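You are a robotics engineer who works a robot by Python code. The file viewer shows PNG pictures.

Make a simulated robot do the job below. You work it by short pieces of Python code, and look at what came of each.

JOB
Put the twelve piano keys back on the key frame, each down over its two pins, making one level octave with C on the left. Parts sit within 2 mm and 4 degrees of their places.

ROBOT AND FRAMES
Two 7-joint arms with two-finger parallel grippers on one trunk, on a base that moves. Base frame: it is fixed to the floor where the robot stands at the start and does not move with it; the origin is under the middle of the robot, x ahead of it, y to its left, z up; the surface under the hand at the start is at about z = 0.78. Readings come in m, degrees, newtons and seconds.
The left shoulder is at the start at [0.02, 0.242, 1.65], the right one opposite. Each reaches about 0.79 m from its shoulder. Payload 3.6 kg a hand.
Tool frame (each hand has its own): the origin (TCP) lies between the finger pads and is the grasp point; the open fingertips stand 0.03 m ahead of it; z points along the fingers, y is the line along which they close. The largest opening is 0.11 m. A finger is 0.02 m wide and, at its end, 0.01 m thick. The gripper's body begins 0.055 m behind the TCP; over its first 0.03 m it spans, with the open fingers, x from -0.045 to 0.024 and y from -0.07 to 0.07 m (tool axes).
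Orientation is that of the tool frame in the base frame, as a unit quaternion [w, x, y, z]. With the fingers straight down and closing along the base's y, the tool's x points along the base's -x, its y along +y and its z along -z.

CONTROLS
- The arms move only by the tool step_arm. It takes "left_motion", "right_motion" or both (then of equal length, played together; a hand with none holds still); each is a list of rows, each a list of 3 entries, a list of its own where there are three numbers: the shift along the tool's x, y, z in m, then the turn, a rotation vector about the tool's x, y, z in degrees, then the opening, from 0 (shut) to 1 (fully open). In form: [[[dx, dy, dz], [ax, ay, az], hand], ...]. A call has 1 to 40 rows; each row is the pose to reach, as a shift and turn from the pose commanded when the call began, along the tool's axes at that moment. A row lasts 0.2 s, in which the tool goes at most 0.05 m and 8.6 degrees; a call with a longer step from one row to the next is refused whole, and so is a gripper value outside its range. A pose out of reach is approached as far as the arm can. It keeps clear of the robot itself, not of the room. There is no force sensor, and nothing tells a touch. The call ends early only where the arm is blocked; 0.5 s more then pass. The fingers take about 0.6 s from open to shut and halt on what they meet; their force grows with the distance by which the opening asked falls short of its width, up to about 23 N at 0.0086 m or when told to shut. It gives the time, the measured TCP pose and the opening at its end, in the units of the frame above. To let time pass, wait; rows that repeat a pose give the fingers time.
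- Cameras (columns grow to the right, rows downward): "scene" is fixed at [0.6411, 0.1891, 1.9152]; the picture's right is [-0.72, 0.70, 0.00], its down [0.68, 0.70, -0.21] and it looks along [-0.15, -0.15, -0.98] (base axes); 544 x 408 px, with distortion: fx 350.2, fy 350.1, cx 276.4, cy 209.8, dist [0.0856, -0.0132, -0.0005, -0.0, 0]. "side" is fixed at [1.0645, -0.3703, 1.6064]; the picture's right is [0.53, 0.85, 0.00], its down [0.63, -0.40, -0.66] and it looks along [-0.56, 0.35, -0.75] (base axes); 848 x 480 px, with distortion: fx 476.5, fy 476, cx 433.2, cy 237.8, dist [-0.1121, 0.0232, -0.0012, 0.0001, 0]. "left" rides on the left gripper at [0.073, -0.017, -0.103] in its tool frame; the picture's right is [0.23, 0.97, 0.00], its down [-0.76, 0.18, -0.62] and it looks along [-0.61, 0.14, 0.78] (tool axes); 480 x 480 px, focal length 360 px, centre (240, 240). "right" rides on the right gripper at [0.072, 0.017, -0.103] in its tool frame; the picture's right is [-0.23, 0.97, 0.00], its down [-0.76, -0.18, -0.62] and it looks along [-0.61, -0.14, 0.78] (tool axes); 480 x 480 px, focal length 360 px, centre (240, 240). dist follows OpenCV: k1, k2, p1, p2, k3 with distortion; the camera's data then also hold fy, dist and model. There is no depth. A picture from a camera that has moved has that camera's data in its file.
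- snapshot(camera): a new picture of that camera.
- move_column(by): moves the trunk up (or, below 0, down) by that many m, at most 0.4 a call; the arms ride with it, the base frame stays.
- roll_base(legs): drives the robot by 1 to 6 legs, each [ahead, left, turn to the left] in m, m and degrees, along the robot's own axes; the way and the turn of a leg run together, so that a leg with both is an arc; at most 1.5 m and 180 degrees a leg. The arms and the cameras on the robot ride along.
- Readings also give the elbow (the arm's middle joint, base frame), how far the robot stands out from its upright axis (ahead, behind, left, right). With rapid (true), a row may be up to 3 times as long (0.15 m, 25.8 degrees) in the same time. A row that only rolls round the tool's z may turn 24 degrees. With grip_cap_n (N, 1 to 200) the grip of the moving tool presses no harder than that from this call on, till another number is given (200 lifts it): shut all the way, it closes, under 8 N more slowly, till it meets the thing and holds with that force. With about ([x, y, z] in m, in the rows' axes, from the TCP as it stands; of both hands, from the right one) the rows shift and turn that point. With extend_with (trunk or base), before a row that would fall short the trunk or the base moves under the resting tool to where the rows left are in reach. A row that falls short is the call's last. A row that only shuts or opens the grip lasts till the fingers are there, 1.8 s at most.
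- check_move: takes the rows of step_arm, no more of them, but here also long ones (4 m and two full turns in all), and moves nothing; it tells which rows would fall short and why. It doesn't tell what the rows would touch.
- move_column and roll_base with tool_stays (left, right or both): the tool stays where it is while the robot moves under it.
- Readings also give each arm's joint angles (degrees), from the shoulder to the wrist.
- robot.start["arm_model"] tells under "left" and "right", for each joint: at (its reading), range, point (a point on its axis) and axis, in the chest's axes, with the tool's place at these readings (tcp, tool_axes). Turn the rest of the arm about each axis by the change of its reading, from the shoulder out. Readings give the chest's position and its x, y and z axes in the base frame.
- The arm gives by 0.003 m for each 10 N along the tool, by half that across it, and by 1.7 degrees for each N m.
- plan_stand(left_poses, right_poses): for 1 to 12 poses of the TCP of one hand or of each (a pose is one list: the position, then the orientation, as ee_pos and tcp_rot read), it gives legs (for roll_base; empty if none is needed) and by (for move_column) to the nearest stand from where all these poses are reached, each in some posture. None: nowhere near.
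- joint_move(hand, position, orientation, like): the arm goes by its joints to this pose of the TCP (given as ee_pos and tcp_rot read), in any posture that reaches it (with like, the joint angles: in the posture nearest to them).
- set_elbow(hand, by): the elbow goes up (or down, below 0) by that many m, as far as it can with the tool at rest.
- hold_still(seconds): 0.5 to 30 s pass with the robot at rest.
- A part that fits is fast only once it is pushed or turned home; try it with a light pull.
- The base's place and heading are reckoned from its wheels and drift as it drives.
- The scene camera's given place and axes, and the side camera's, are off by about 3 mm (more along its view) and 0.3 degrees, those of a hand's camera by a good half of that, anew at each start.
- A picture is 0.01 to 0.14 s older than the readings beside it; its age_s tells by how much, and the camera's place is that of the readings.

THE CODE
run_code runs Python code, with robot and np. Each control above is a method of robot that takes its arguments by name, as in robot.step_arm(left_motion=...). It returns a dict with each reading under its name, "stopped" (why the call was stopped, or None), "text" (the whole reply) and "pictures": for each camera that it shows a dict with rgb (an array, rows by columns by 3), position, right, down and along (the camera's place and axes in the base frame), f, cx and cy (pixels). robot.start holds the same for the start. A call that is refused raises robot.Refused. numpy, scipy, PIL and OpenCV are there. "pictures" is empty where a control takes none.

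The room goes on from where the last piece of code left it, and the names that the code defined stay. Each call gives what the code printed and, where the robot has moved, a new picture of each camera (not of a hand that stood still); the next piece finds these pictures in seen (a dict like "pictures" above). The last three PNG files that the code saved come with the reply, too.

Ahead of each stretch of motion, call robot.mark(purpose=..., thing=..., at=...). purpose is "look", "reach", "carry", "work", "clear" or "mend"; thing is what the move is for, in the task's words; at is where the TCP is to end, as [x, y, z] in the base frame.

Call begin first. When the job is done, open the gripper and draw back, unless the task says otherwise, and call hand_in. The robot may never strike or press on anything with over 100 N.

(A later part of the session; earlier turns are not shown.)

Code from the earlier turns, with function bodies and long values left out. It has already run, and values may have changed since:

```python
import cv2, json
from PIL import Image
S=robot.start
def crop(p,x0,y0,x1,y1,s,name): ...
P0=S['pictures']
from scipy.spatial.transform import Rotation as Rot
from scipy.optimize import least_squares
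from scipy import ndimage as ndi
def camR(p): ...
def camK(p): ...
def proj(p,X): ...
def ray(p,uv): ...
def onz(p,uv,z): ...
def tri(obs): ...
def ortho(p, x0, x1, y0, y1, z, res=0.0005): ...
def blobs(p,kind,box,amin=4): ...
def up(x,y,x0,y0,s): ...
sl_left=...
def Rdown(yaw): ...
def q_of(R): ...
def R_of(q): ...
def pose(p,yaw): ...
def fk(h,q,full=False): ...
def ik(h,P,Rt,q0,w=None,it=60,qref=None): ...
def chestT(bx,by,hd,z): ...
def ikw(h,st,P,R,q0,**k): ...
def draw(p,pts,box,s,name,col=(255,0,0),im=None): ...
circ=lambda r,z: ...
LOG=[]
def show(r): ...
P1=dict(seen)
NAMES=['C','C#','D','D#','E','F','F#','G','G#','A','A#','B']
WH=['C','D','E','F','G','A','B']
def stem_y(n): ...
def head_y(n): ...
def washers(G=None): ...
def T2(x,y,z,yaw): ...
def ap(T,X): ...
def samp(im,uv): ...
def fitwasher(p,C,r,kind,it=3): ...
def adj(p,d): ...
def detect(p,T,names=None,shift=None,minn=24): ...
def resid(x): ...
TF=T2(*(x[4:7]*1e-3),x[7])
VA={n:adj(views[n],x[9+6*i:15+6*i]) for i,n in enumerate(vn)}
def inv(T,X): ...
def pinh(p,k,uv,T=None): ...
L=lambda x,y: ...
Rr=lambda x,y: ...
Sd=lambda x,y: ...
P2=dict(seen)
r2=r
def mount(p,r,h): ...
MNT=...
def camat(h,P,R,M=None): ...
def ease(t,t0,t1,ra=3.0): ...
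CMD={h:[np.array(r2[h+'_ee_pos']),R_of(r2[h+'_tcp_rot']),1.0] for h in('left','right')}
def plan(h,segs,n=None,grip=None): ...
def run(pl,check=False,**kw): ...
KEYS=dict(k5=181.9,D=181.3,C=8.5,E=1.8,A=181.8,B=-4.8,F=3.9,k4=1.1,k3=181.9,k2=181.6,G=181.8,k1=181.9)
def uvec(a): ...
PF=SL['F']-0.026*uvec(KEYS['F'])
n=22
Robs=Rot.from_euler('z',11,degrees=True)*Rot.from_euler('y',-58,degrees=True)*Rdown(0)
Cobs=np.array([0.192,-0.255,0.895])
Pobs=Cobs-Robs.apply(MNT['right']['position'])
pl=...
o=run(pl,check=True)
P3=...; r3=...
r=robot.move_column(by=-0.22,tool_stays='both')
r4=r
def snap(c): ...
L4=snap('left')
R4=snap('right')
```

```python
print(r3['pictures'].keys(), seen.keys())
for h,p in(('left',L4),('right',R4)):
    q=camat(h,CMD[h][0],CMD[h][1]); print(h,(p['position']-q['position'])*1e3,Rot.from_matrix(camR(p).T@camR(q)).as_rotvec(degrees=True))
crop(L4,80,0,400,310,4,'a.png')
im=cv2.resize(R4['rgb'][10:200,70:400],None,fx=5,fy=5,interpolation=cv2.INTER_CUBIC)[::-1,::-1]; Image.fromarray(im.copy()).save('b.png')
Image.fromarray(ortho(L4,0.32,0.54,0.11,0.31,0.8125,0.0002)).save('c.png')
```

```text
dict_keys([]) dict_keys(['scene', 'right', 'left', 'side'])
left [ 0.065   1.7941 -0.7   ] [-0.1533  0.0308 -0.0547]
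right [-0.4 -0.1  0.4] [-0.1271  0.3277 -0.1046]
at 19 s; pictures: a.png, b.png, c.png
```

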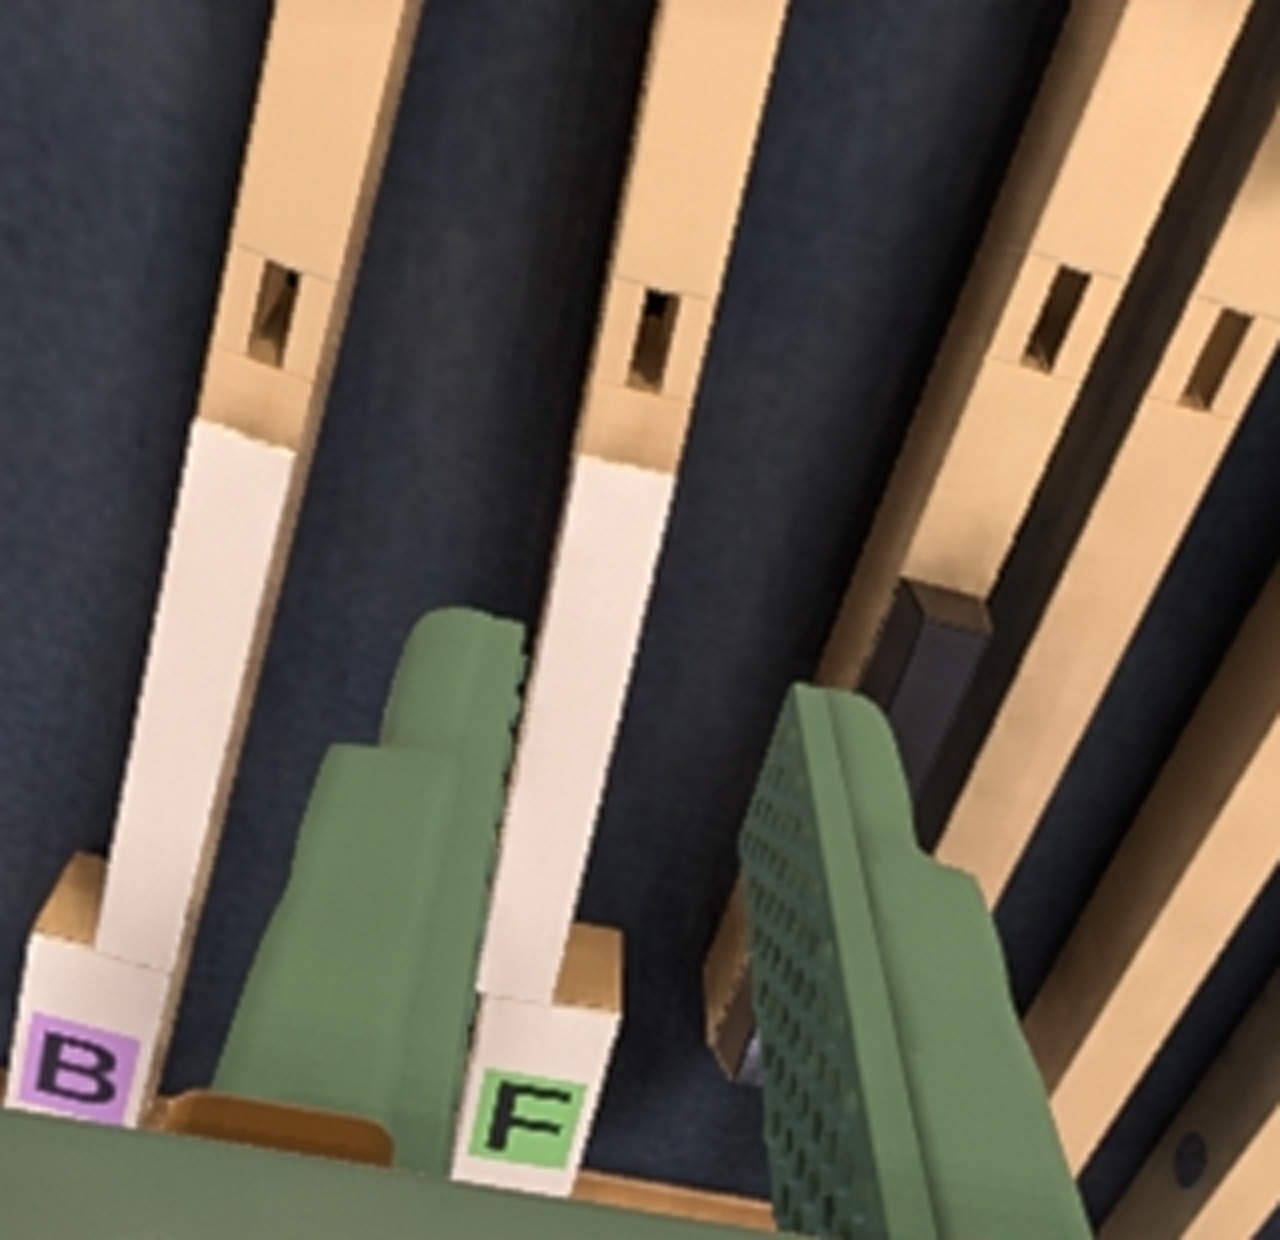

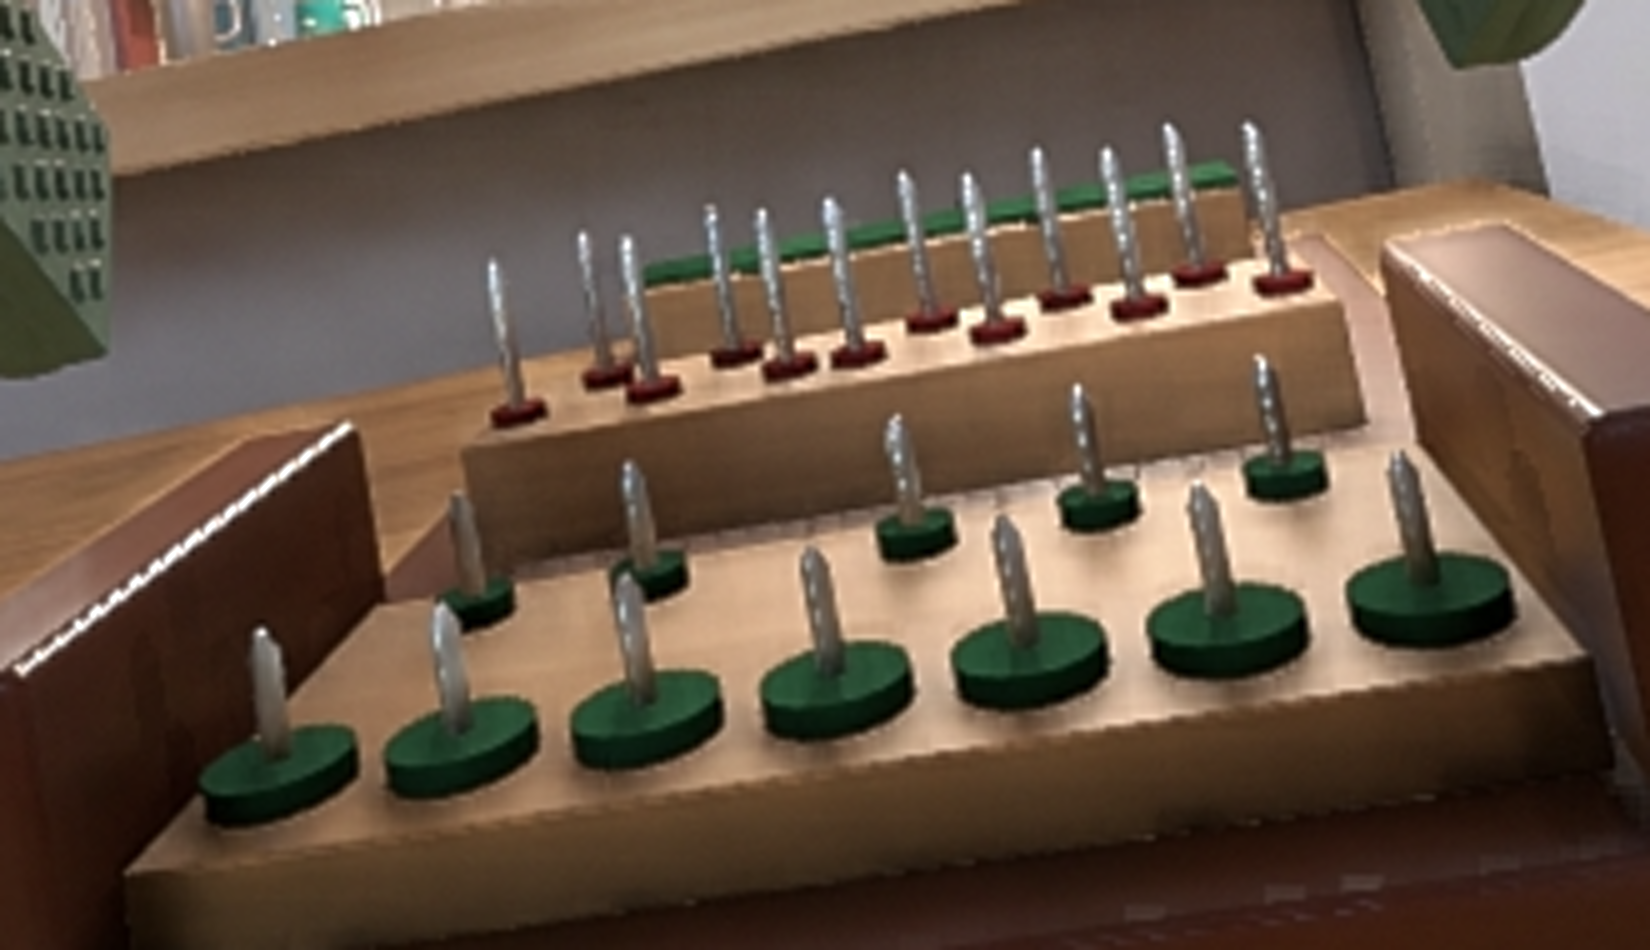

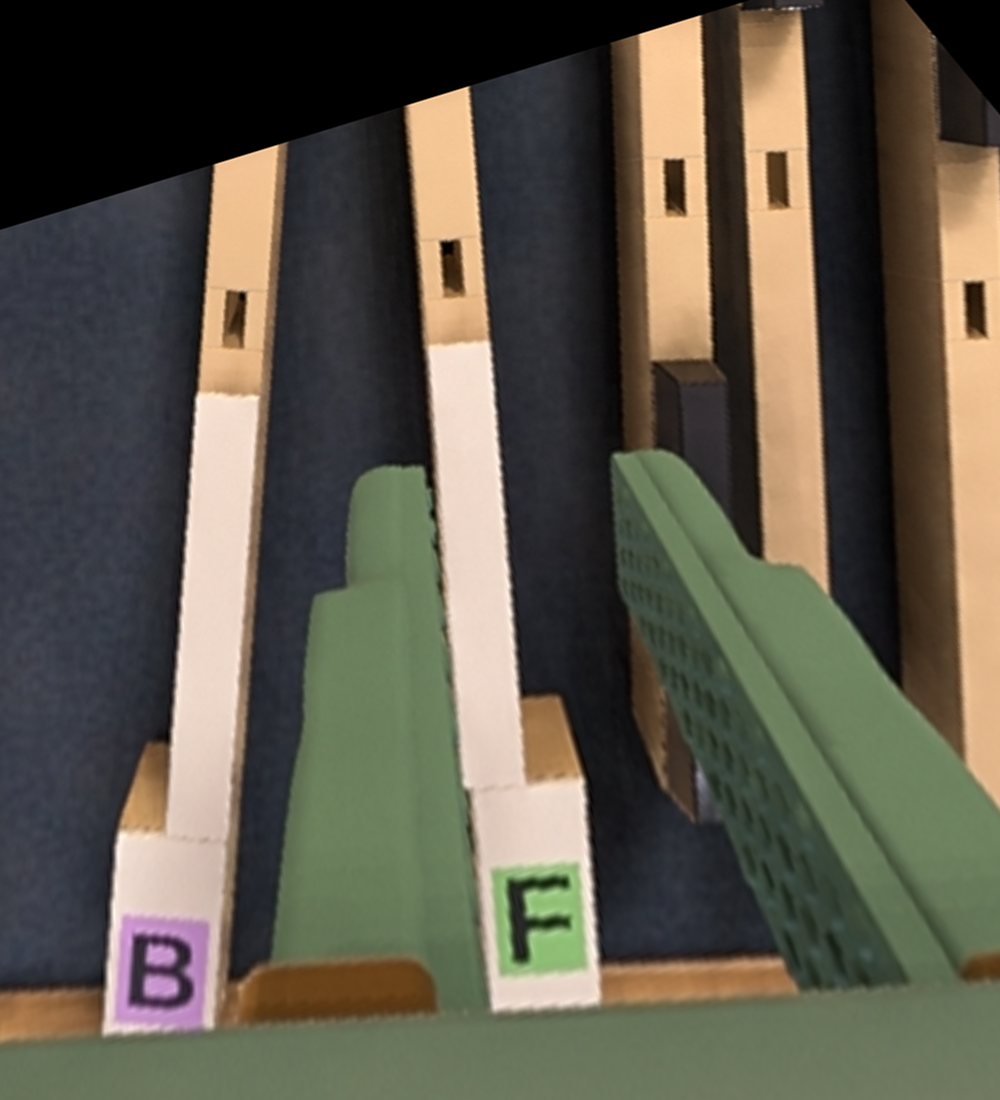

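```python
for h in('left','right'):
    print(h,P0[h]['position'],P1[h]['position'],P2[h]['position'],seen[h]['position'],(L4 if h=='left' else R4)['position'])
    for p,r in((P0[h],S),(P1[h],LOG[0]),(P2[h],r2),(seen[h],r3),(L4 if h=='left' else R4,r4)):
        m=mount(p,r,h); print(m['position'],m['right'],m['along'])
print(np.linalg.norm(P0['left']['position']-P0['right']['position']),np.linalg.norm(P1['left']['position']-P1['right']['position']))
o=robot.snapshot(camera='left'); print(o['text'], o.keys()); print(o['pictures']['left']['position'])
```

```text
left [0.3195 0.235  1.2419] [ 0.4116 -0.0375  1.2425] [ 0.4086 -0.0753  1.0322] [0.5328 0.2358 0.9923] [0.5328 0.2358 0.9923]
[ 0.0724 -0.0152 -0.1033] [0.2265 0.974  0.0016] [-0.6083  0.1402  0.7812]
[ 0.0726 -0.018  -0.1042] [0.2285 0.9735 0.0007] [-0.6077  0.1421  0.7813]
[ 0.0724 -0.0165 -0.1022] [ 0.2285  0.9735 -0.0004] [-0.6056  0.1425  0.7829]
[ 0.0731 -0.0171 -0.1034] [0.2295 0.9733 0.0005] [-0.6044  0.1421  0.7839]
[ 0.0728 -0.0171 -0.1035] [0.2276 0.9738 0.001 ] [-0.6062  0.1408  0.7827]
right [ 0.2719 -0.0414  1.2346] [ 0.2121 -0.2308  1.2348] [ 0.2087 -0.2705  1.0261] [ 0.1916 -0.2551  0.8954] [ 0.1916 -0.2551  0.8954]
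[ 0.0723  0.017  -0.1036] [-0.229   0.9734  0.0001] [-0.6062 -0.1427  0.7824]
[ 0.0704  0.0165 -0.1037] [-0.2276  0.9738  0.0017] [-0.6054 -0.1429  0.783 ]
[ 0.0696  0.0164 -0.1054] [-0.2278  0.9737 -0.0016] [-0.6065 -0.1406  0.7825]
[ 0.0729  0.0173 -0.1029] [-0.2299  0.9732  0.0014] [-0.6048 -0.144   0.7832]
[ 0.0735  0.0173 -0.1029] [-0.2282  0.9736  0.0004] [-0.605  -0.1421  0.7834]
0.2805637360743544 0.2778928390585119
taken dict_keys(['stopped', 'text', 'taken', 'pictures'])
[0.5328 0.2358 0.9923]
at 19 s; pictures: none, as the robot has not moved
```

```python
print(np.abs(seen['left']['rgb'].astype(int)-L4['rgb']).mean(),np.abs(o['pictures']['left']['rgb'].astype(int)-L4['rgb']).mean())
nom=dict(position=np.array([0.0727,-0.0169,-0.1033]),right=np.array([0.228,0.9736,0.0005]),along=np.array([-0.6064,0.1415,0.7824]),f=360.4,cx=240.,cy=240.)
nom['down']=np.cross(nom['along'],nom['right']); nom['right'],nom['down'],nom['along']=camR(nom)
NOM=nom
A7=lambda x,y:up(x,y,0,110,7); B7=lambda x,y:up(x,y,340,175,7); C4=lambda x,y:up(x,y,80,0,4)
print(proj(nom,np.array([[.01,-.0551,.03],[-.01,-.0551,.03],[.01,.0551,.03],[-.01,.0551,.03],[.01,-.013,.03],[.01,.013,.03],[-.01,.013,.03]])))
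print(A7(706,160),A7(709,470),B7(243,116),B7(106,373),C4(527,621),C4(794,682),C4(738,848))
pts=[]
for sy in(-1,1):
    for sx in(-1,1):
        for z in np.arange(0.028,-0.04,-0.005): pts.append([0.0097*sx,sy*0.013,z])
q=dict(nom);q['rgb']=L4['rgb']; draw(q,pts,(150,135,350,320),6,'a.png')
```

```text
5.051119791666666 2.399583333333333
[[104.6566 129.2502]
 [104.6446 175.1026]
 [372.0511 187.1159]
 [352.3426 224.3612]
 [213.7026 152.8484]
 [276.6172 166.4635]
 [263.4626 206.6861]]
(100.42857142857143, 132.42857142857142) (100.85714285714286, 176.71428571428572) (374.2857142857143, 191.14285714285714) (354.7142857142857, 227.85714285714286) (211.375, 154.875) (278.125, 170.125) (264.125, 211.625)
at 19 s; pictures: a.png
```

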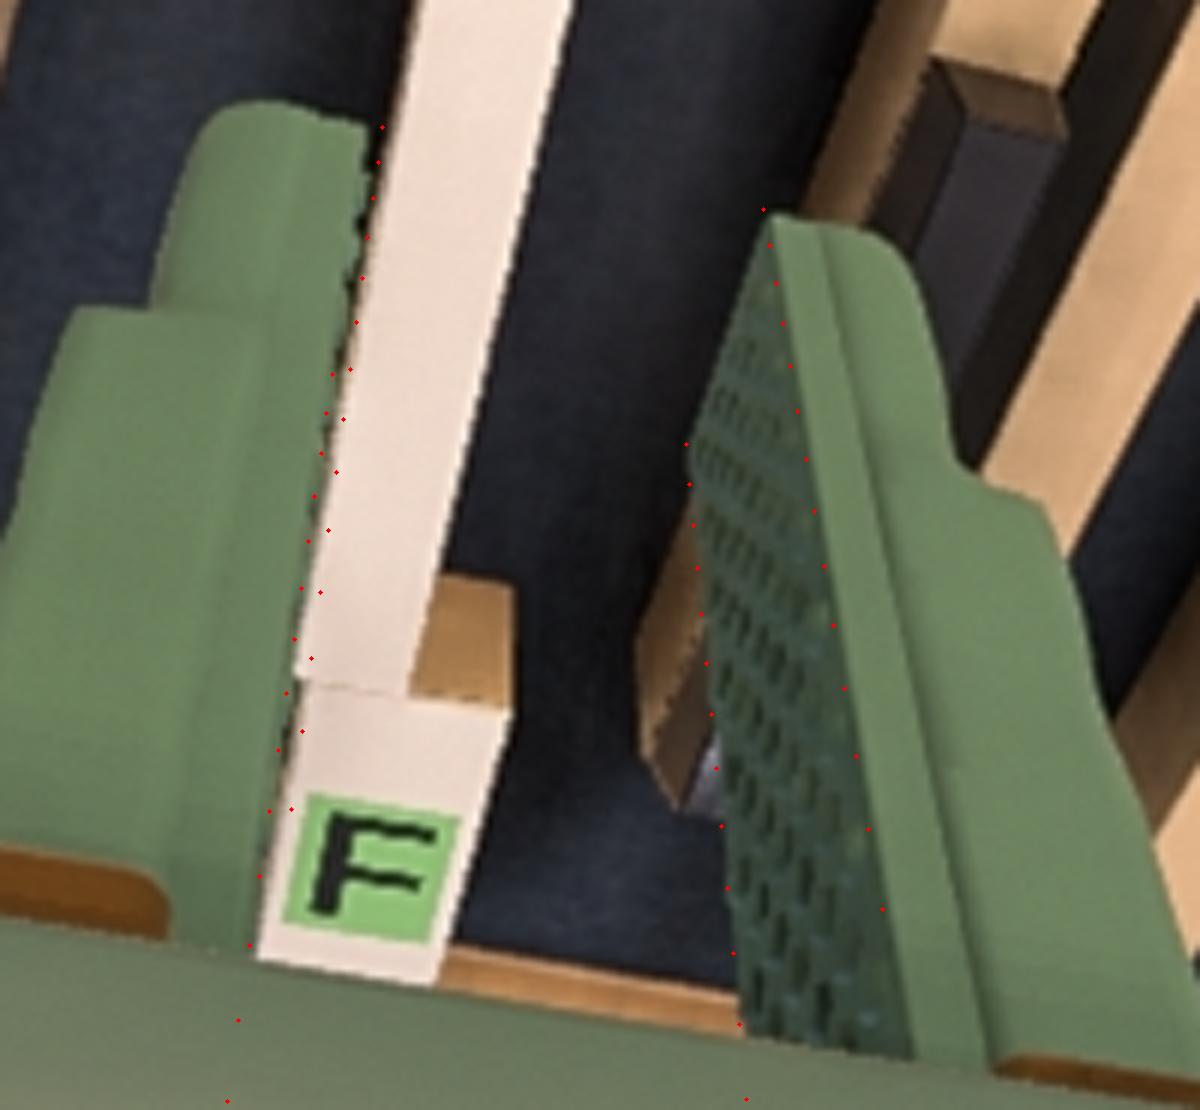

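```python
FG=dict(xfw=-132.5,xfb=-80.,xbb=20.,zf=-10.,tr=2.5,tg=4.,rr=6.,rw=10.,rb=6.5)
def fwash(G=None):
    G=G or FG; W={}
    for n in NAMES:
        w=n in WH
        W['b'+n]=(np.array([0 if w else G['xbb'],stem_y(n)*1e3,0])*1e-3,G['rr']*1e-3,G['tr']*1e-3)
        W['f'+n]=(np.array([G['xfw'] if w else G['xfb'],head_y(n)*1e3,G['zf']])*1e-3,(G['rw'] if w else G['rb'])*1e-3,G['tg']*1e-3)
    return W
def relcam(p,T):
    q=dict(p); q['position']=inv(T,p['position']); q['right'],q['down'],q['along']=camR(p)@T[0]; return q
ANG=np.linspace(0,2*np.pi,36,endpoint=False)
def wash_pts(G,names,campos):
    W=fwash(G); X=[];Tn=[];ids=[]
    d=np.c_[np.cos(ANG),np.sin(ANG),0*ANG]; t=np.c_[-np.sin(ANG),np.cos(ANG),0*ANG]
    for k in names:
        c,r,th=W[k]; v=campos-c; near=(d@v)>r
        X.append(c+d*r-np.outer(near,[0,0,th])); Tn.append(t); ids+=[k]*len(ANG)
    return np.vstack(X),np.vstack(Tn),np.array(ids)
def normals(p,X,Tn):
    u=proj(p,X); t=proj(p,X+Tn*1e-4)-u; t/=np.linalg.norm(t,axis=1,keepdims=True); return u,np.c_[t[:,1],-t[:,0]],t
def edge_meas(img,u,nrm,tan,rng,pol=0,along=0.0):
    ss=np.arange(-rng-1.5,rng+1.51,0.25); offs=[0.] if along==0 else np.linspace(-along,along,5)
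    v=np.mean([samp(img,u[:,None,:]+nrm[:,None,:]*ss[None,:,None]+o*tan[:,None,:]) for o in offs],0)
    g=ndi.gaussian_filter1d(v,2.0,axis=1,order=1)*4
    if g.ndim==3: g=np.linalg.norm(g,axis=2)
    else: g=g*np.reshape(pol,(-1,1)) if np.any(pol) else np.abs(g)
    g2=g.copy(); g2[:,:6]=-1e9; g2[:,-6:]=-1e9
    pk=(g>=np.roll(g,1,1))&(g>np.roll(g,-1,1)); g2[~pk]=-1e9
    j=(g2*np.exp(-0.5*(ss/(rng*1.0))**2)).argmax(1); i=np.arange(len(u)); j=np.clip(j,1,len(ss)-2)
    a,b,c=g[i,j-1],g[i,j],g[i,j+1]; de=a-2*b+c; off=np.where(de<0,0.5*(a-c)/np.where(de<0,de,-1),0)
    H,Wd=img.shape[:2]; ok=(g2[i,j]>0)&(u[:,0]>2)&(u[:,0]<Wd-3)&(u[:,1]>2)&(u[:,1]<H-3)
    return ss[j]+0.25*off,b*ok
def wash_obs(p,G,names,rng):
    X,Tn,ids=wash_pts(G,names,p['position']); u,n,t=normals(p,X,Tn)
    cen=np.array([proj(p,fwash(G)[k][0]-[0,0,fwash(G)[k][2]/2]) for k in names]).repeat(len(ANG),0)
    n=n*np.sign(((u-cen)*n).sum(1))[:,None]
    im=p['rgb'].astype(np.float32); lum=im@np.array([.4,.45,.15],np.float32)
    d,st=edge_meas(lum,u,n,t,rng,pol=1); ok=st>7
    return ok,u+n*d[:,None],n,p['position'].copy()
ALLW=list(fwash().keys())
def pnp_frame(p,names,G=None,rngs=(4,2.5,1.5,1.2),prior=(5,1.0)):
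    G=G or FG; p0=p; d=np.zeros(6)
    for rng in rngs:
        q=adj(p0,d); ok,m,n,cp=wash_obs(q,G,names,rng); X=wash_pts(G,names,cp)[0]
        f=lambda d:np.r_[((proj(adj(p0,d),X[ok])-m[ok])*n[ok]).sum(1)/0.4,d[:3]/prior[0],d[3:]/prior[1]]
        s=least_squares(f,d,loss='cauchy',f_scale=max(1,rng/1.5)); d=s.x
    return adj(p0,d),d,(int(ok.sum()),round(float(np.median(np.abs(s.fun[:-6]))*0.4),2))
TF0=(TF[0],TF[1]+[0,0,0.0012])
FV={}
FV['r0']=(relcam(VA['r0'],TF0),['bC','bC#','bD','bD#','bE','bF','bF#','bG','bG#','fC','fD','fE','fF','fG','fA','fB','fC#','fD#','fF#','fA#'])
FV['r1']=(relcam(VA['r1'],TF0),['bB','bC#','fC','fD','fE','fF','fG','fA','fB','fC#','fD#','fA#'])
FV['l1']=(relcam(VA['l1'],TF0),[k for k in ALLW if k not in('bB','bA','fC')])
FV['l2']=(adj(relcam(P2['left'],TF0),[0,-4,0,0,0,0]),['fD','fE','fC#','bC','bC#','bD','bD#','bE','bF','bG'])
FV['R4']=(adj(relcam(R4,TF0),[0,-4,0,0,0,0]),[k for k in ALLW])
for k,nm in(('l2','a.png'),('R4','b.png')):
    q,d,st=pnp_frame(*FV[k],rngs=(7,5,3,2,1.2)); print(k,d,st); FV[k]=(q,FV[k][1])
    draw(q,wash_pts(FG,FV[k][1],q['position'])[0][::2],(0,20,260,310) if k=='l2' else (70,10,400,200),5,nm,(255,255,0))
```

```text
l2 [-0.0088  3.5085 -1.1058 -0.4858 -0.1663 -0.4842] (287, 0.41)
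R4 [-3.5271 -0.7381  3.3748 -0.105  -0.2155 -0.0202] (729, 0.31)
at 19 s; pictures: a.png, b.png
```

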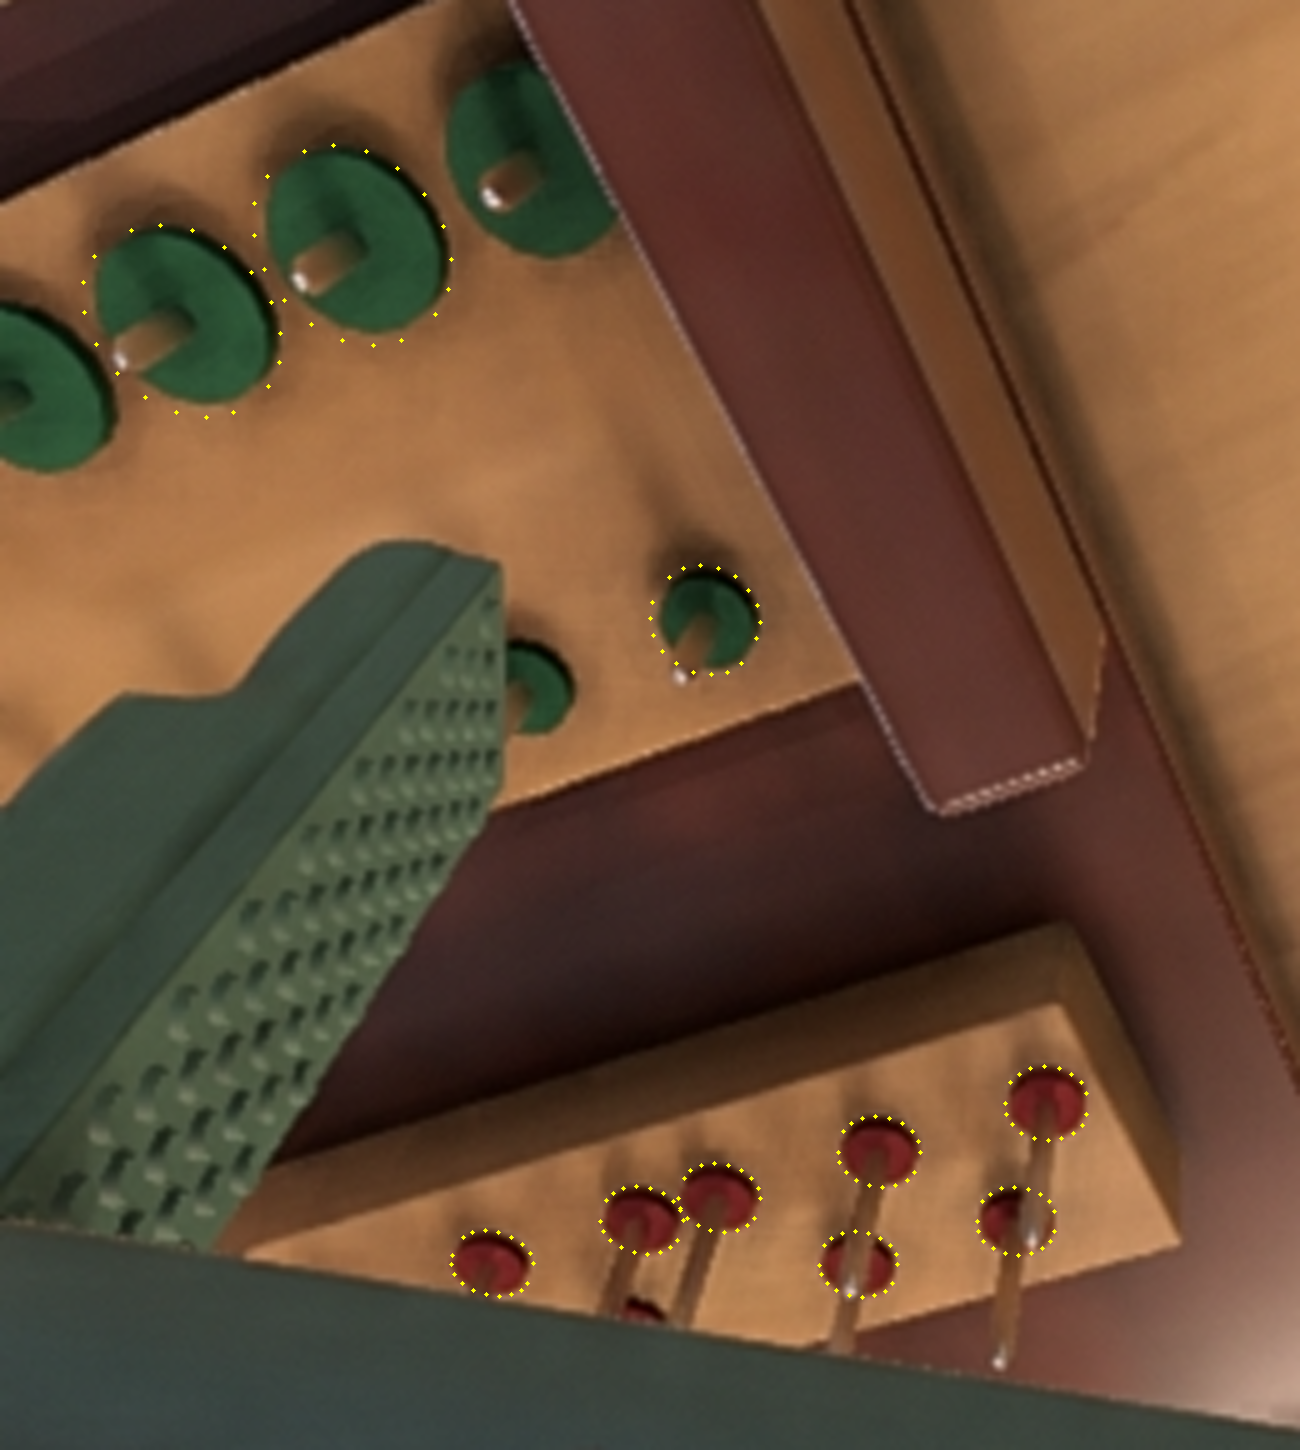

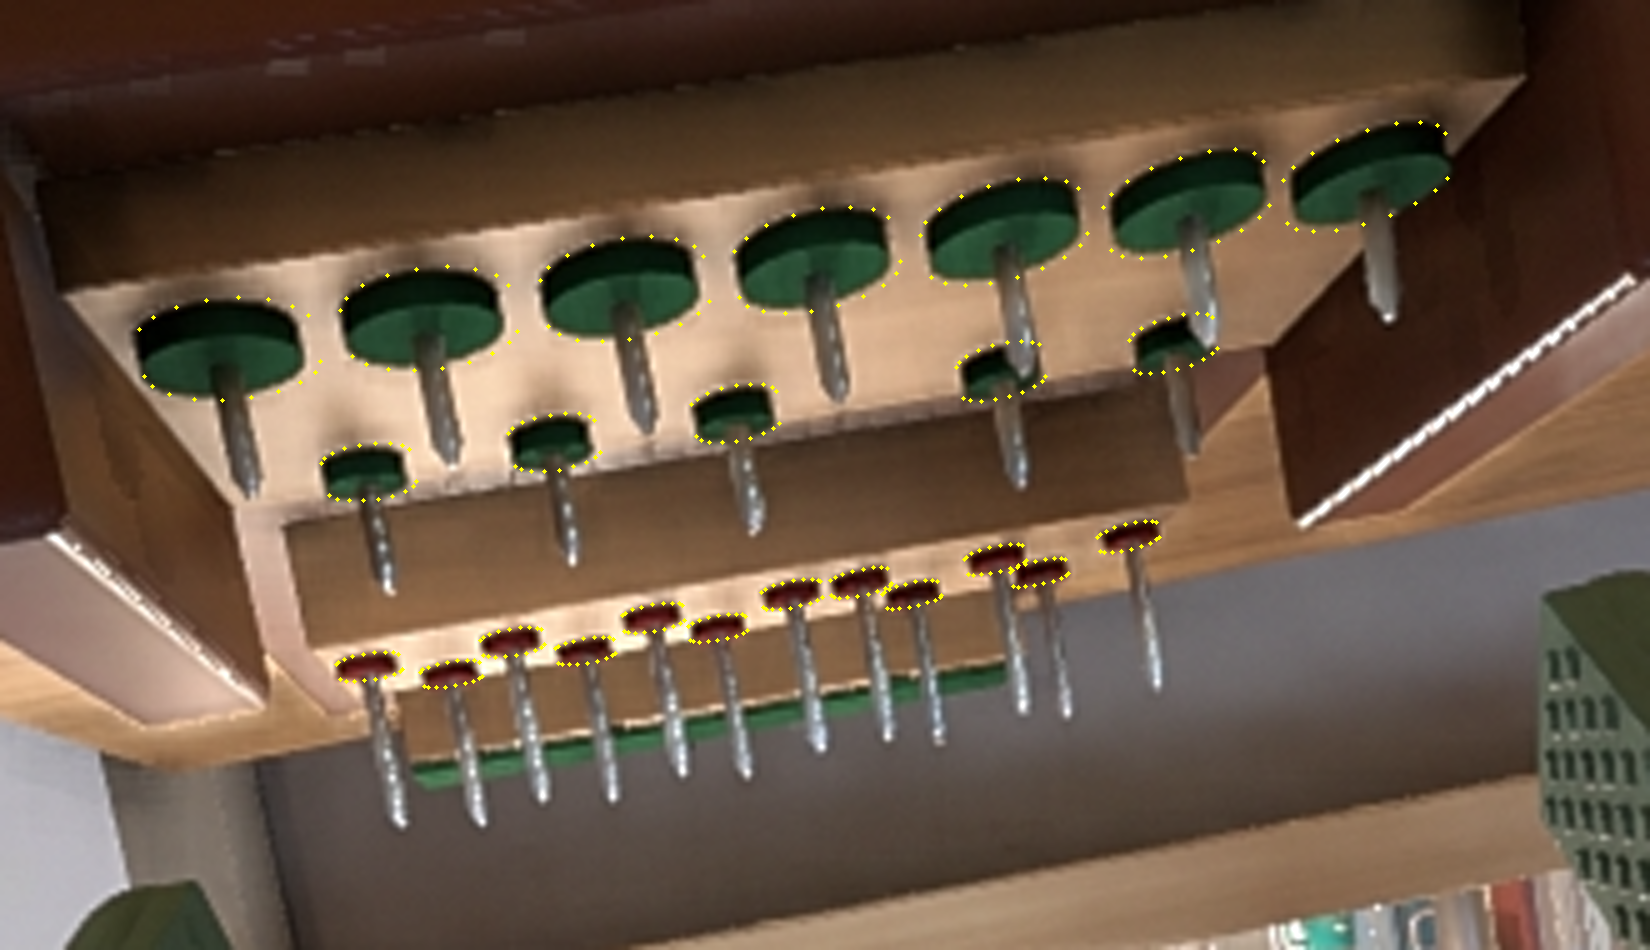

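```python
FG.update(rw=9.1,rb=5.9,rr=5.5)
for k in FV:
    q,d,st=pnp_frame(*FV[k],rngs=(3,2,1.5)); FV[k]=(q,FV[k][1]); print(k,d,st)
gk=list(FG.keys()); vk=list(FV.keys())
def bundle(rng):
    obs={k:wash_obs(FV[k][0],FG,FV[k][1],rng) for k in vk}
    def f(x):
        G=dict(zip(gk,x[:9])); out=[]
        for i,k in enumerate(vk):
            ok,m,n,cp=obs[k]; d=x[9+6*i:15+6*i]; X=wash_pts(G,FV[k][1],cp)[0]
            out+=[((proj(adj(FV[k][0],d),X[ok])-m[ok])*n[ok]).sum(1)/0.3,d[:3]/5,d[3:]/1]
        return np.concatenate(out)
    s=least_squares(f,np.r_[[FG[k] for k in gk],np.zeros(6*len(vk))],loss='cauchy',diff_step=None)
    FG.update(zip(gk,s.x[:9]))
    for i,k in enumerate(vk): FV[k]=(adj(FV[k][0],s.x[9+6*i:15+6*i]),FV[k][1])
    print(s.x[:9],np.median(np.abs(s.fun))*0.3,np.sqrt(np.diag(np.linalg.inv(s.jac.T@s.jac)))[:9])
for rng in(1.5,1.2,1.0): bundle(rng)
def frame_from(p,q):  # world camera p, frame-relative camera q -> frame pose in world
    R=camR(p).T@camR(q); return R,p['position']-R@q['position']
for k,p in dict(r0=P0['right'],r1=P1['right'],l1=P1['left'],l2=P2['left'],R4=R4).items():
    R,t=frame_from(p,FV[k][0]); print(k,t,Rot.from_matrix(R).as_euler('ZYX',degrees=True))
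q=FV['R4'][0]
pts=[w[0]+[0,0,z] for k,w in fwash().items() for z in((0.031,) if k[0]=='b' else (0.0165,))]
c=draw(q,wash_pts(FG,ALLW,q['position'])[0][::2],(70,10,400,200),5,'b.png',(255,255,0)); draw(q,pts,(70,10,400,200),5,'b.png',(255,0,0),c)
```

```text
r0 [ 0.9211  2.4021  0.0669 -0.2575  0.1406 -0.0625] (688, 0.12)
r1 [ 2.4545  2.402   2.5244 -0.2949  0.4192 -0.054 ] (386, 0.16)
l1 [-0.2685  0.666   0.3782 -0.0602  0.0077  0.0302] (731, 0.12)
l2 [-0.0859 -2.0281  0.4625  0.2692  0.0665  0.2918] (330, 0.17)
R4 [ 2.1945  1.5989 -1.0779 -0.0056 -0.0972 -0.198 ] (811, 0.16)
[-132.7117  -79.8826   19.9636   -9.6994    2.4788    3.7104    5.5582    9.3289    5.9743] 0.09735264384367649 [0.1171 0.0893 0.0539 0.0859 0.0543 0.035  0.0203 0.0153 0.0201]
[-132.6957  -79.8679   19.966    -9.722     2.5079    3.7016    5.5492    9.3341    5.9793] 0.09556163971872851 [0.1164 0.089  0.0537 0.0854 0.0537 0.0352 0.0201 0.0154 0.02  ]
[-132.6951  -79.8682   19.9717   -9.7382    2.5291    3.6999    5.545     9.3342    5.9792] 0.09326426272394313 [0.1162 0.0889 0.0536 0.0852 0.0536 0.035  0.0201 0.0153 0.0199]
r0 [ 0.5459 -0.2419  0.822 ] [-3.4919 -0.2011  0.1362]
r1 [ 0.5483 -0.2381  0.8221] [-3.1525 -0.0865  0.1646]
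l1 [ 0.548  -0.2379  0.827 ] [-2.9452 -0.4694  0.0568]
l2 [ 0.5478 -0.2361  0.8254] [-2.9704 -0.3496  0.2559]
R4 [ 0.5485 -0.2353  0.8215] [-3.0828  0.1286  0.1239]
at 19 s; pictures: b.png
```

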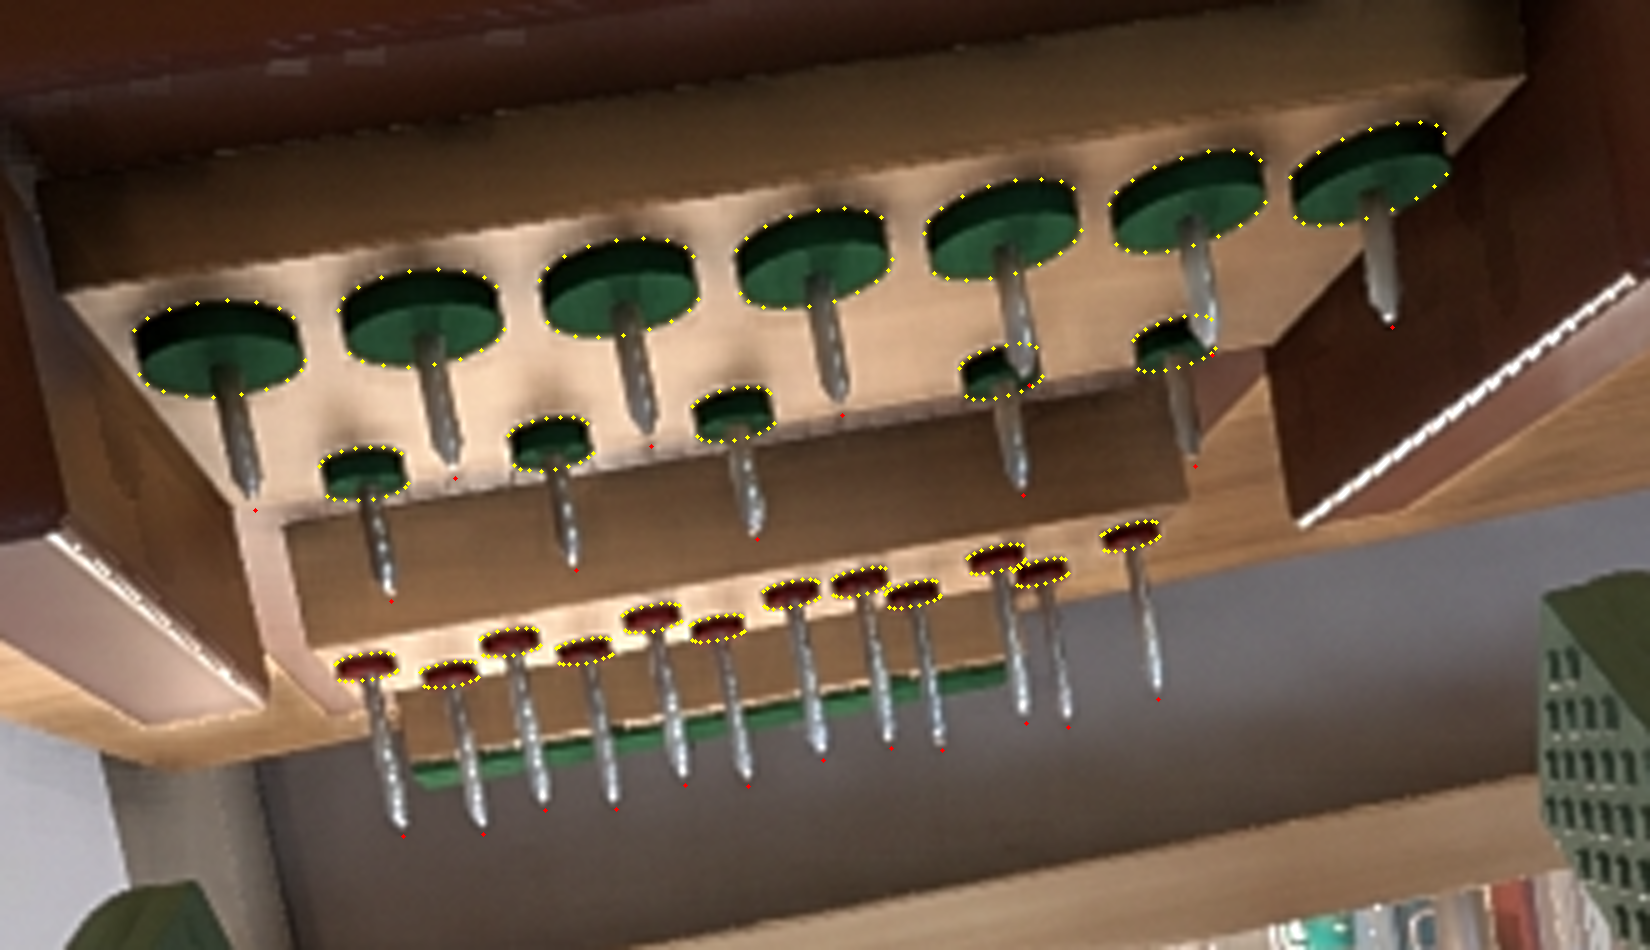

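```python
fing=[([.0098,-.0554,.03],A7(706,160)),([-.0098,-.0554,.03],A7(709,470)),([.0098,.0554,.03],B7(243,116)),([-.0098,.0554,.03],B7(106,373)),
      ([.0098,-.0133,.03],C4(527,621)),([.0098,.0133,.03],C4(794,682)),([-.0098,.0133,.03],C4(738,848))]
def tool_from_cam(p,M=NOM):
    R=camR(p).T@camR(M); return p['position']-R@M['position'],Rot.from_matrix(R)
CAL=[]  # (tool P, tool R, frame-relative camera)
for p,r,k in((P1['left'],LOG[0],'l1'),(P2['left'],r2,'l2')):
    a=tool_from_cam(p); CAL.append(((a[0]+np.array(r['left_ee_pos']))/2,Rot.concatenate([a[1],R_of(r['left_tcp_rot'])]).mean(),FV[k][0]))
def f(x):
    M=adj(NOM,x[:6]); out=list(x[:3]/1.8)+list(x[3:6]/0.25)
    for X,u in fing: out+=list((proj(M,X)-u)/0.8)
    for P,R,q in CAL:
        Rf,t=frame_from(camat('left',P,R,M),q); e=Rot.from_matrix(Rf).as_euler('ZYX',degrees=True)
        out+=[e[1]/0.15,e[2]/0.15,(t[2]-0.8225)/0.002]
    return np.array(out)
s=least_squares(f,np.zeros(6)); print(s.x,np.round(s.fun,1))
MNT['left']=adj(NOM,s.x)
for P,R,q in CAL:
    Rf,t=frame_from(camat('left',P,R),q); print(t,Rot.from_matrix(Rf).as_euler('ZYX',degrees=True))
# best estimate of present tool pose
a=tool_from_cam(L4); Pn=(a[0]+np.array(r4['left_ee_pos']))/2; Rn=Rot.concatenate([a[1],R_of(r4['left_tcp_rot'])]).mean()
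print(Pn-CMD['left'][0],(Rn*CMD['left'][1].inv()).as_rotvec(degrees=True))
q=camat('left',Pn,Rn); q['rgb']=L4['rgb']
for z in(0.808,0.810,0.812):
    u=[C4(656,341),C4(274,313),C4(1056,320),C4(1217,360)]; X=onz(q,u,z); print(z,X,np.linalg.norm(X[1]-X[3]))
a0=tool_from_cam(P0['left']); q0=camat('left',(a0[0]+S['left_ee_pos'])/2,Rdown(0))
for z in(0.808,0.810,0.812):
    X=onz(q0,[up(*sl_left[k],0,0,3) for k in('F','B','k4','k3')],z); print(z,X,np.linalg.norm(X[1]-X[3]))
crop(L4,215,40,275,135,12,'a.png')
```

```text
[-0.7673  0.9269  2.9028  0.279   0.219  -0.0102] [-0.4  0.5  1.6  1.1  0.9 -0.   0.3 -0.9  0.1  0.8  0.3  0.2 -0.   0.5  0.5  1.2 -1.   0.  -0.  -1.9 -0.6 -0.2  0.2 -0.2  0.7  0. ]
[ 0.5466 -0.2376  0.823 ] [-2.9509 -0.086  -0.0353]
[ 0.5475 -0.2364  0.8226] [-2.9741 -0.0234  0.1097]
[-0.0001  0.0011 -0.001 ] [-0.2114 -0.0164 -0.0133]
0.808 [[0.4861 0.2189 0.808 ]
 [0.4758 0.2631 0.808 ]
 [0.5023 0.1743 0.808 ]
 [0.5039 0.1537 0.808 ]] 0.1129335097193419
0.81 [[0.4866 0.2191 0.81  ]
 [0.4764 0.2628 0.81  ]
 [0.5026 0.175  0.81  ]
 [0.5042 0.1546 0.81  ]] 0.111687769067722
0.812 [[0.4871 0.2193 0.812 ]
 [0.477  0.2624 0.812 ]
 [0.5029 0.1757 0.812 ]
 [0.5045 0.1555 0.812 ]] 0.11044202841610212
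0.808 [[0.4874 0.213  0.808 ]
 [0.4773 0.2574 0.808 ]
 [0.5036 0.1674 0.808 ]
 [0.5056 0.1462 0.808 ]] 0.11477853408575905
0.81 [[0.4866 0.2131 0.81  ]
 [0.4765 0.2573 0.81  ]
 [0.5028 0.1677 0.81  ]
 [0.5048 0.1466 0.81  ]] 0.11424585233754574
0.812 [[0.4858 0.2132 0.812 ]
 [0.4758 0.2572 0.812 ]
 [0.5019 0.168  0.812 ]
 [0.5039 0.1471 0.812 ]] 0.11371317058933247
at 19 s; pictures: a.png
```

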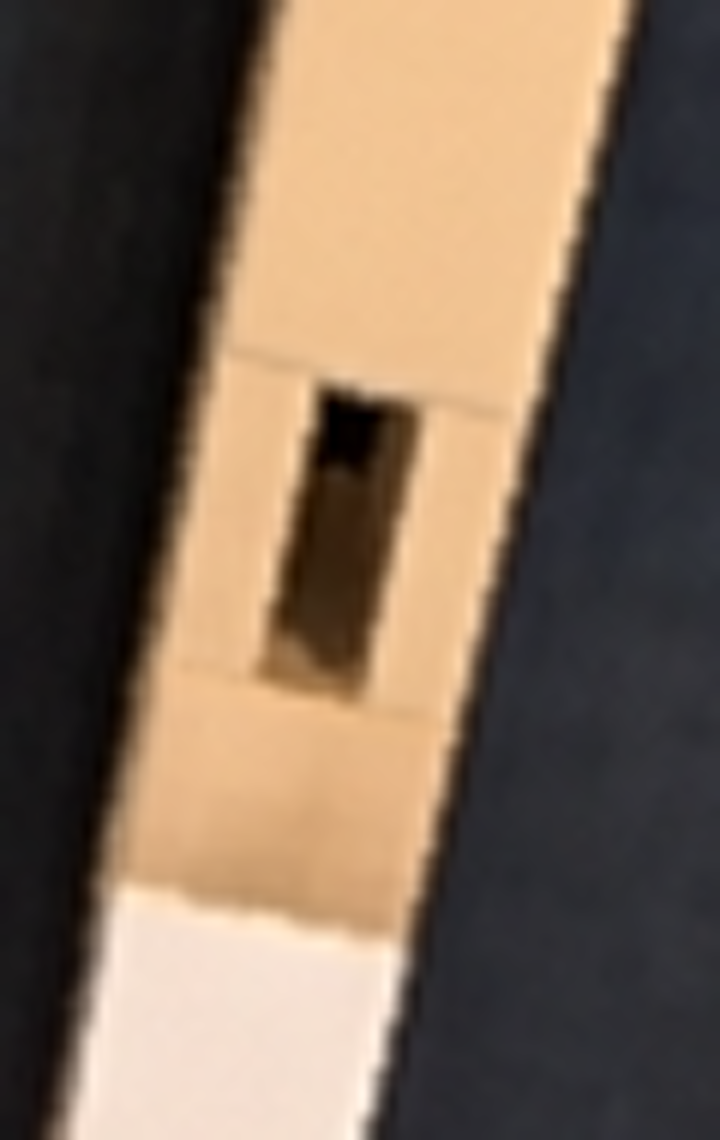

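```python
KG=dict(W=12.4,H=24.,sl=11.,sw=4.0,xw=-15.,xh=-105.,xf=-155.,HW=22.5,tw=1.0,xr=165.,
        bx0=-33.,bxf=-122.,bH=12.,bWb=11.5,bWt=9.5,bxr=145.)
def seg(a,b,step=2.0,m=0.8):
    a=np.array(a,float);b=np.array(b,float);L=np.linalg.norm(b-a);t=(b-a)/L
    return a,b,t
def key_edges(name,G=None):
    """list of (tag,a,b,n samples) in mm, key coords (origin under slot centre)"""
    G=G or KG; w=G['W']/2;H=G['H'];sl=G['sl']/2;sw=G['sw']/2; E=[]
    for s,t in((1,'L'),(-1,'R')):
        E.append(('slot',[-sl+1.2,s*sw,H],[sl-1.2,s*sw,H],5))
        E.append(('slot',[s*sl,-sw+1.2,H],[s*sl,sw-1.2,H],3))
    if name in WH:
        o=(head_y(name)-stem_y(name))*1e3; hw=G['HW']/2; T=H+G['tw']
        for s,t in((1,'L'),(-1,'R')):
            E.append(('top'+t,[-12,s*w,H],[60,s*w,H],24)); E.append(('rear'+t,[62,s*w,H],[140,s*w,H],14))
            E.append(('white'+t,[G['xh']+3,s*w,T],[G['xw']-2,s*w,T],24))
            E.append(('head'+t,[G['xf']+3,o+s*hw,T],[G['xh']-3,o+s*hw,T],10))
            E.append(('fv'+t,[G['xf'],o+s*hw,2],[G['xf'],o+s*hw,H-2],10))
            E.append(('hb'+t,[G['xf']+4,o+s*hw,0],[G['xh']-4,o+s*hw,0],6))
            E.append(('bot'+t,[G['xh']+10,s*w,0],[60,s*w,0],20))
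        E.append(('wb',[G['xw'],-w+1.5,T],[G['xw'],w-1.5,T],6))
        E.append(('ft',[G['xf'],o-hw+2,T],[G['xf'],o+hw-2,T],8)); E.append(('fb',[G['xf'],o-hw+2,0],[G['xf'],o+hw-2,0],8))
    else:
        T=H+G['bH']
        for s,t in((1,'L'),(-1,'R')):
            E.append(('top'+t,[G['bx0']+3,s*w,H],[50,s*w,H],26)); E.append(('rear'+t,[52,s*w,H],[120,s*w,H],14))
            E.append(('fv'+t,[G['bxf'],s*w,2],[G['bxf'],s*w,H-2],10))
            E.append(('bt'+t,[G['bxf']+10,s*G['bWt']/2,T],[G['bx0']-4,s*G['bWt']/2,T],14))
            E.append(('bot'+t,[G['bxf']+4,s*w,0],[60,s*w,0],20))
        E.append(('bb',[G['bx0'],-w+2,H],[G['bx0'],w-2,H],6))
        E.append(('fb',[G['bxf'],-w+1.5,0],[G['bxf'],w-1.5,0],6))
    return E
def key_pts(name,tags,G=None):
    X=[];Tn=[];I=[]
    for tag,a,b,n in key_edges(name,G):
        if tags is None or tag in tags:
            a=np.array(a,float);b=np.array(b,float)
            X.append(a+np.linspace(0,1,n)[:,None]*(b-a)); Tn.append(np.tile((b-a)/np.linalg.norm(b-a),(n,1))); I+=[tag]*n
    return np.vstack(X)*1e-3,np.vstack(Tn),np.array(I)
def T6(v): return Rot.from_euler('ZYX',v[3:6],degrees=True).as_matrix(),np.array(v[:3])*1e-3
def v6(T): return np.r_[T[1]*1e3,Rot.from_matrix(T[0]).as_euler('ZYX',degrees=True)]
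def mul(A,B): return A[0]@B[0],A[0]@B[1]+A[1]
def iT(A): return A[0].T,-A[0].T@A[1]
def key_obs(p,name,tags,v,rng,G=None,mask=None,thr=5):
    X,Tn,I=key_pts(name,tags,G); T=T6(v); u,n,t=normals(p,ap(T,X),Tn@T[0].T)
    d,st=edge_meas(p['rgb'].astype(np.float32),u,n,t,rng,along=0.8); ok=st>thr
    if mask is not None: ok&=mask(u)
    return ok,u+n*d[:,None],n
def fit_key(name,obs,v0,sig,rngs=(5,3,1.5,1.2),G=None):
    """obs: list of (camera,tags,mask); v0 prior pose (mm,deg), sig its sigmas"""
    v=np.array(v0,float); sig=np.array(sig,float)
    for rng in rngs:
        O=[key_obs(p,name,tg,v,rng,G,mk) for p,tg,mk in obs]; XS=[key_pts(name,tg,G)[0] for p,tg,mk in obs]
        def f(v):
            T=T6(v); out=[((proj(p,ap(T,X[ok]))-m[ok])*n[ok]).sum(1)/0.3 for (p,_,_),X,(ok,m,n) in zip(obs,XS,O)]
            return np.concatenate(out)
        c=max(1.0,rng)
        def g(v):
            r=f(v); return np.r_[np.sign(r)*c*np.sqrt(np.log1p((r/c)**2)),(v-v0)/sig]
        s=least_squares(g,v); v=s.x
    info={}; r=f(v)*0.3; i=0
    for j,((p,tg,mk),(ok,m,n)) in enumerate(zip(obs,O)):
        I=key_pts(name,tg,G)[2][ok]; rr=r[i:i+ok.sum()]; i+=ok.sum()
        for t in dict.fromkeys(I): info[f'{j}{t}']=(int((I==t).sum()),round(float(np.median(rr[I==t])),2),round(float(np.median(np.abs(rr[I==t]))),2))
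    return v,info
def overlay(p,name,tags,v,box,s,fn,im=None,col=(255,0,0)):
    return draw(p,ap(T6(v),key_pts(name,tags)[0]),box,s,fn,col,im)
qL4=q; q0['rgb']=P0['left']['rgb']
mL4=lambda u:(u[:,1]<150)|((u[:,0]<140)&(u[:,1]<272))|((u[:,0]>203)&(u[:,0]<262)&(u[:,1]<290))
tg=['slot','topL','topR','whiteL','whiteR','wb']
for k,xy in(('F',(486.6,219.1)),('B',(476.4,262.8))):
    v,info=fit_key(k,[(qL4,tg,mL4)],np.array([*xy,786,KEYS[k]+0.35,0,0]),[5,5,0.01,2,.01,.01]); print(k,v,info)
    c=overlay(qL4,k,None,v,(70,0,300,305),4,'a.png',None if k=='F' else c)
```

```text
F [486.7418 219.4937 786.0004   4.6639   0.0001  -0.0001] {'0slot': (14, -0.05, 0.24), '0topL': (11, -0.58, 0.58), '0whiteL': (16, -0.57, 0.57), '0topR': (15, 0.05, 0.08), '0whiteR': (24, 0.14, 0.14), '0wb': (6, 0.22, 0.22)}
B [476.4351 262.8819 786.0001  -4.1123  -0.       0.    ] {'0slot': (15, -0.06, 0.25), '0topL': (14, 0.01, 0.06), '0whiteL': (24, -0.08, 0.13), '0topR': (15, 0.0, 0.07), '0whiteR': (21, 0.03, 0.1), '0wb': (6, 0.43, 0.43)}
at 19 s; pictures: a.png
```

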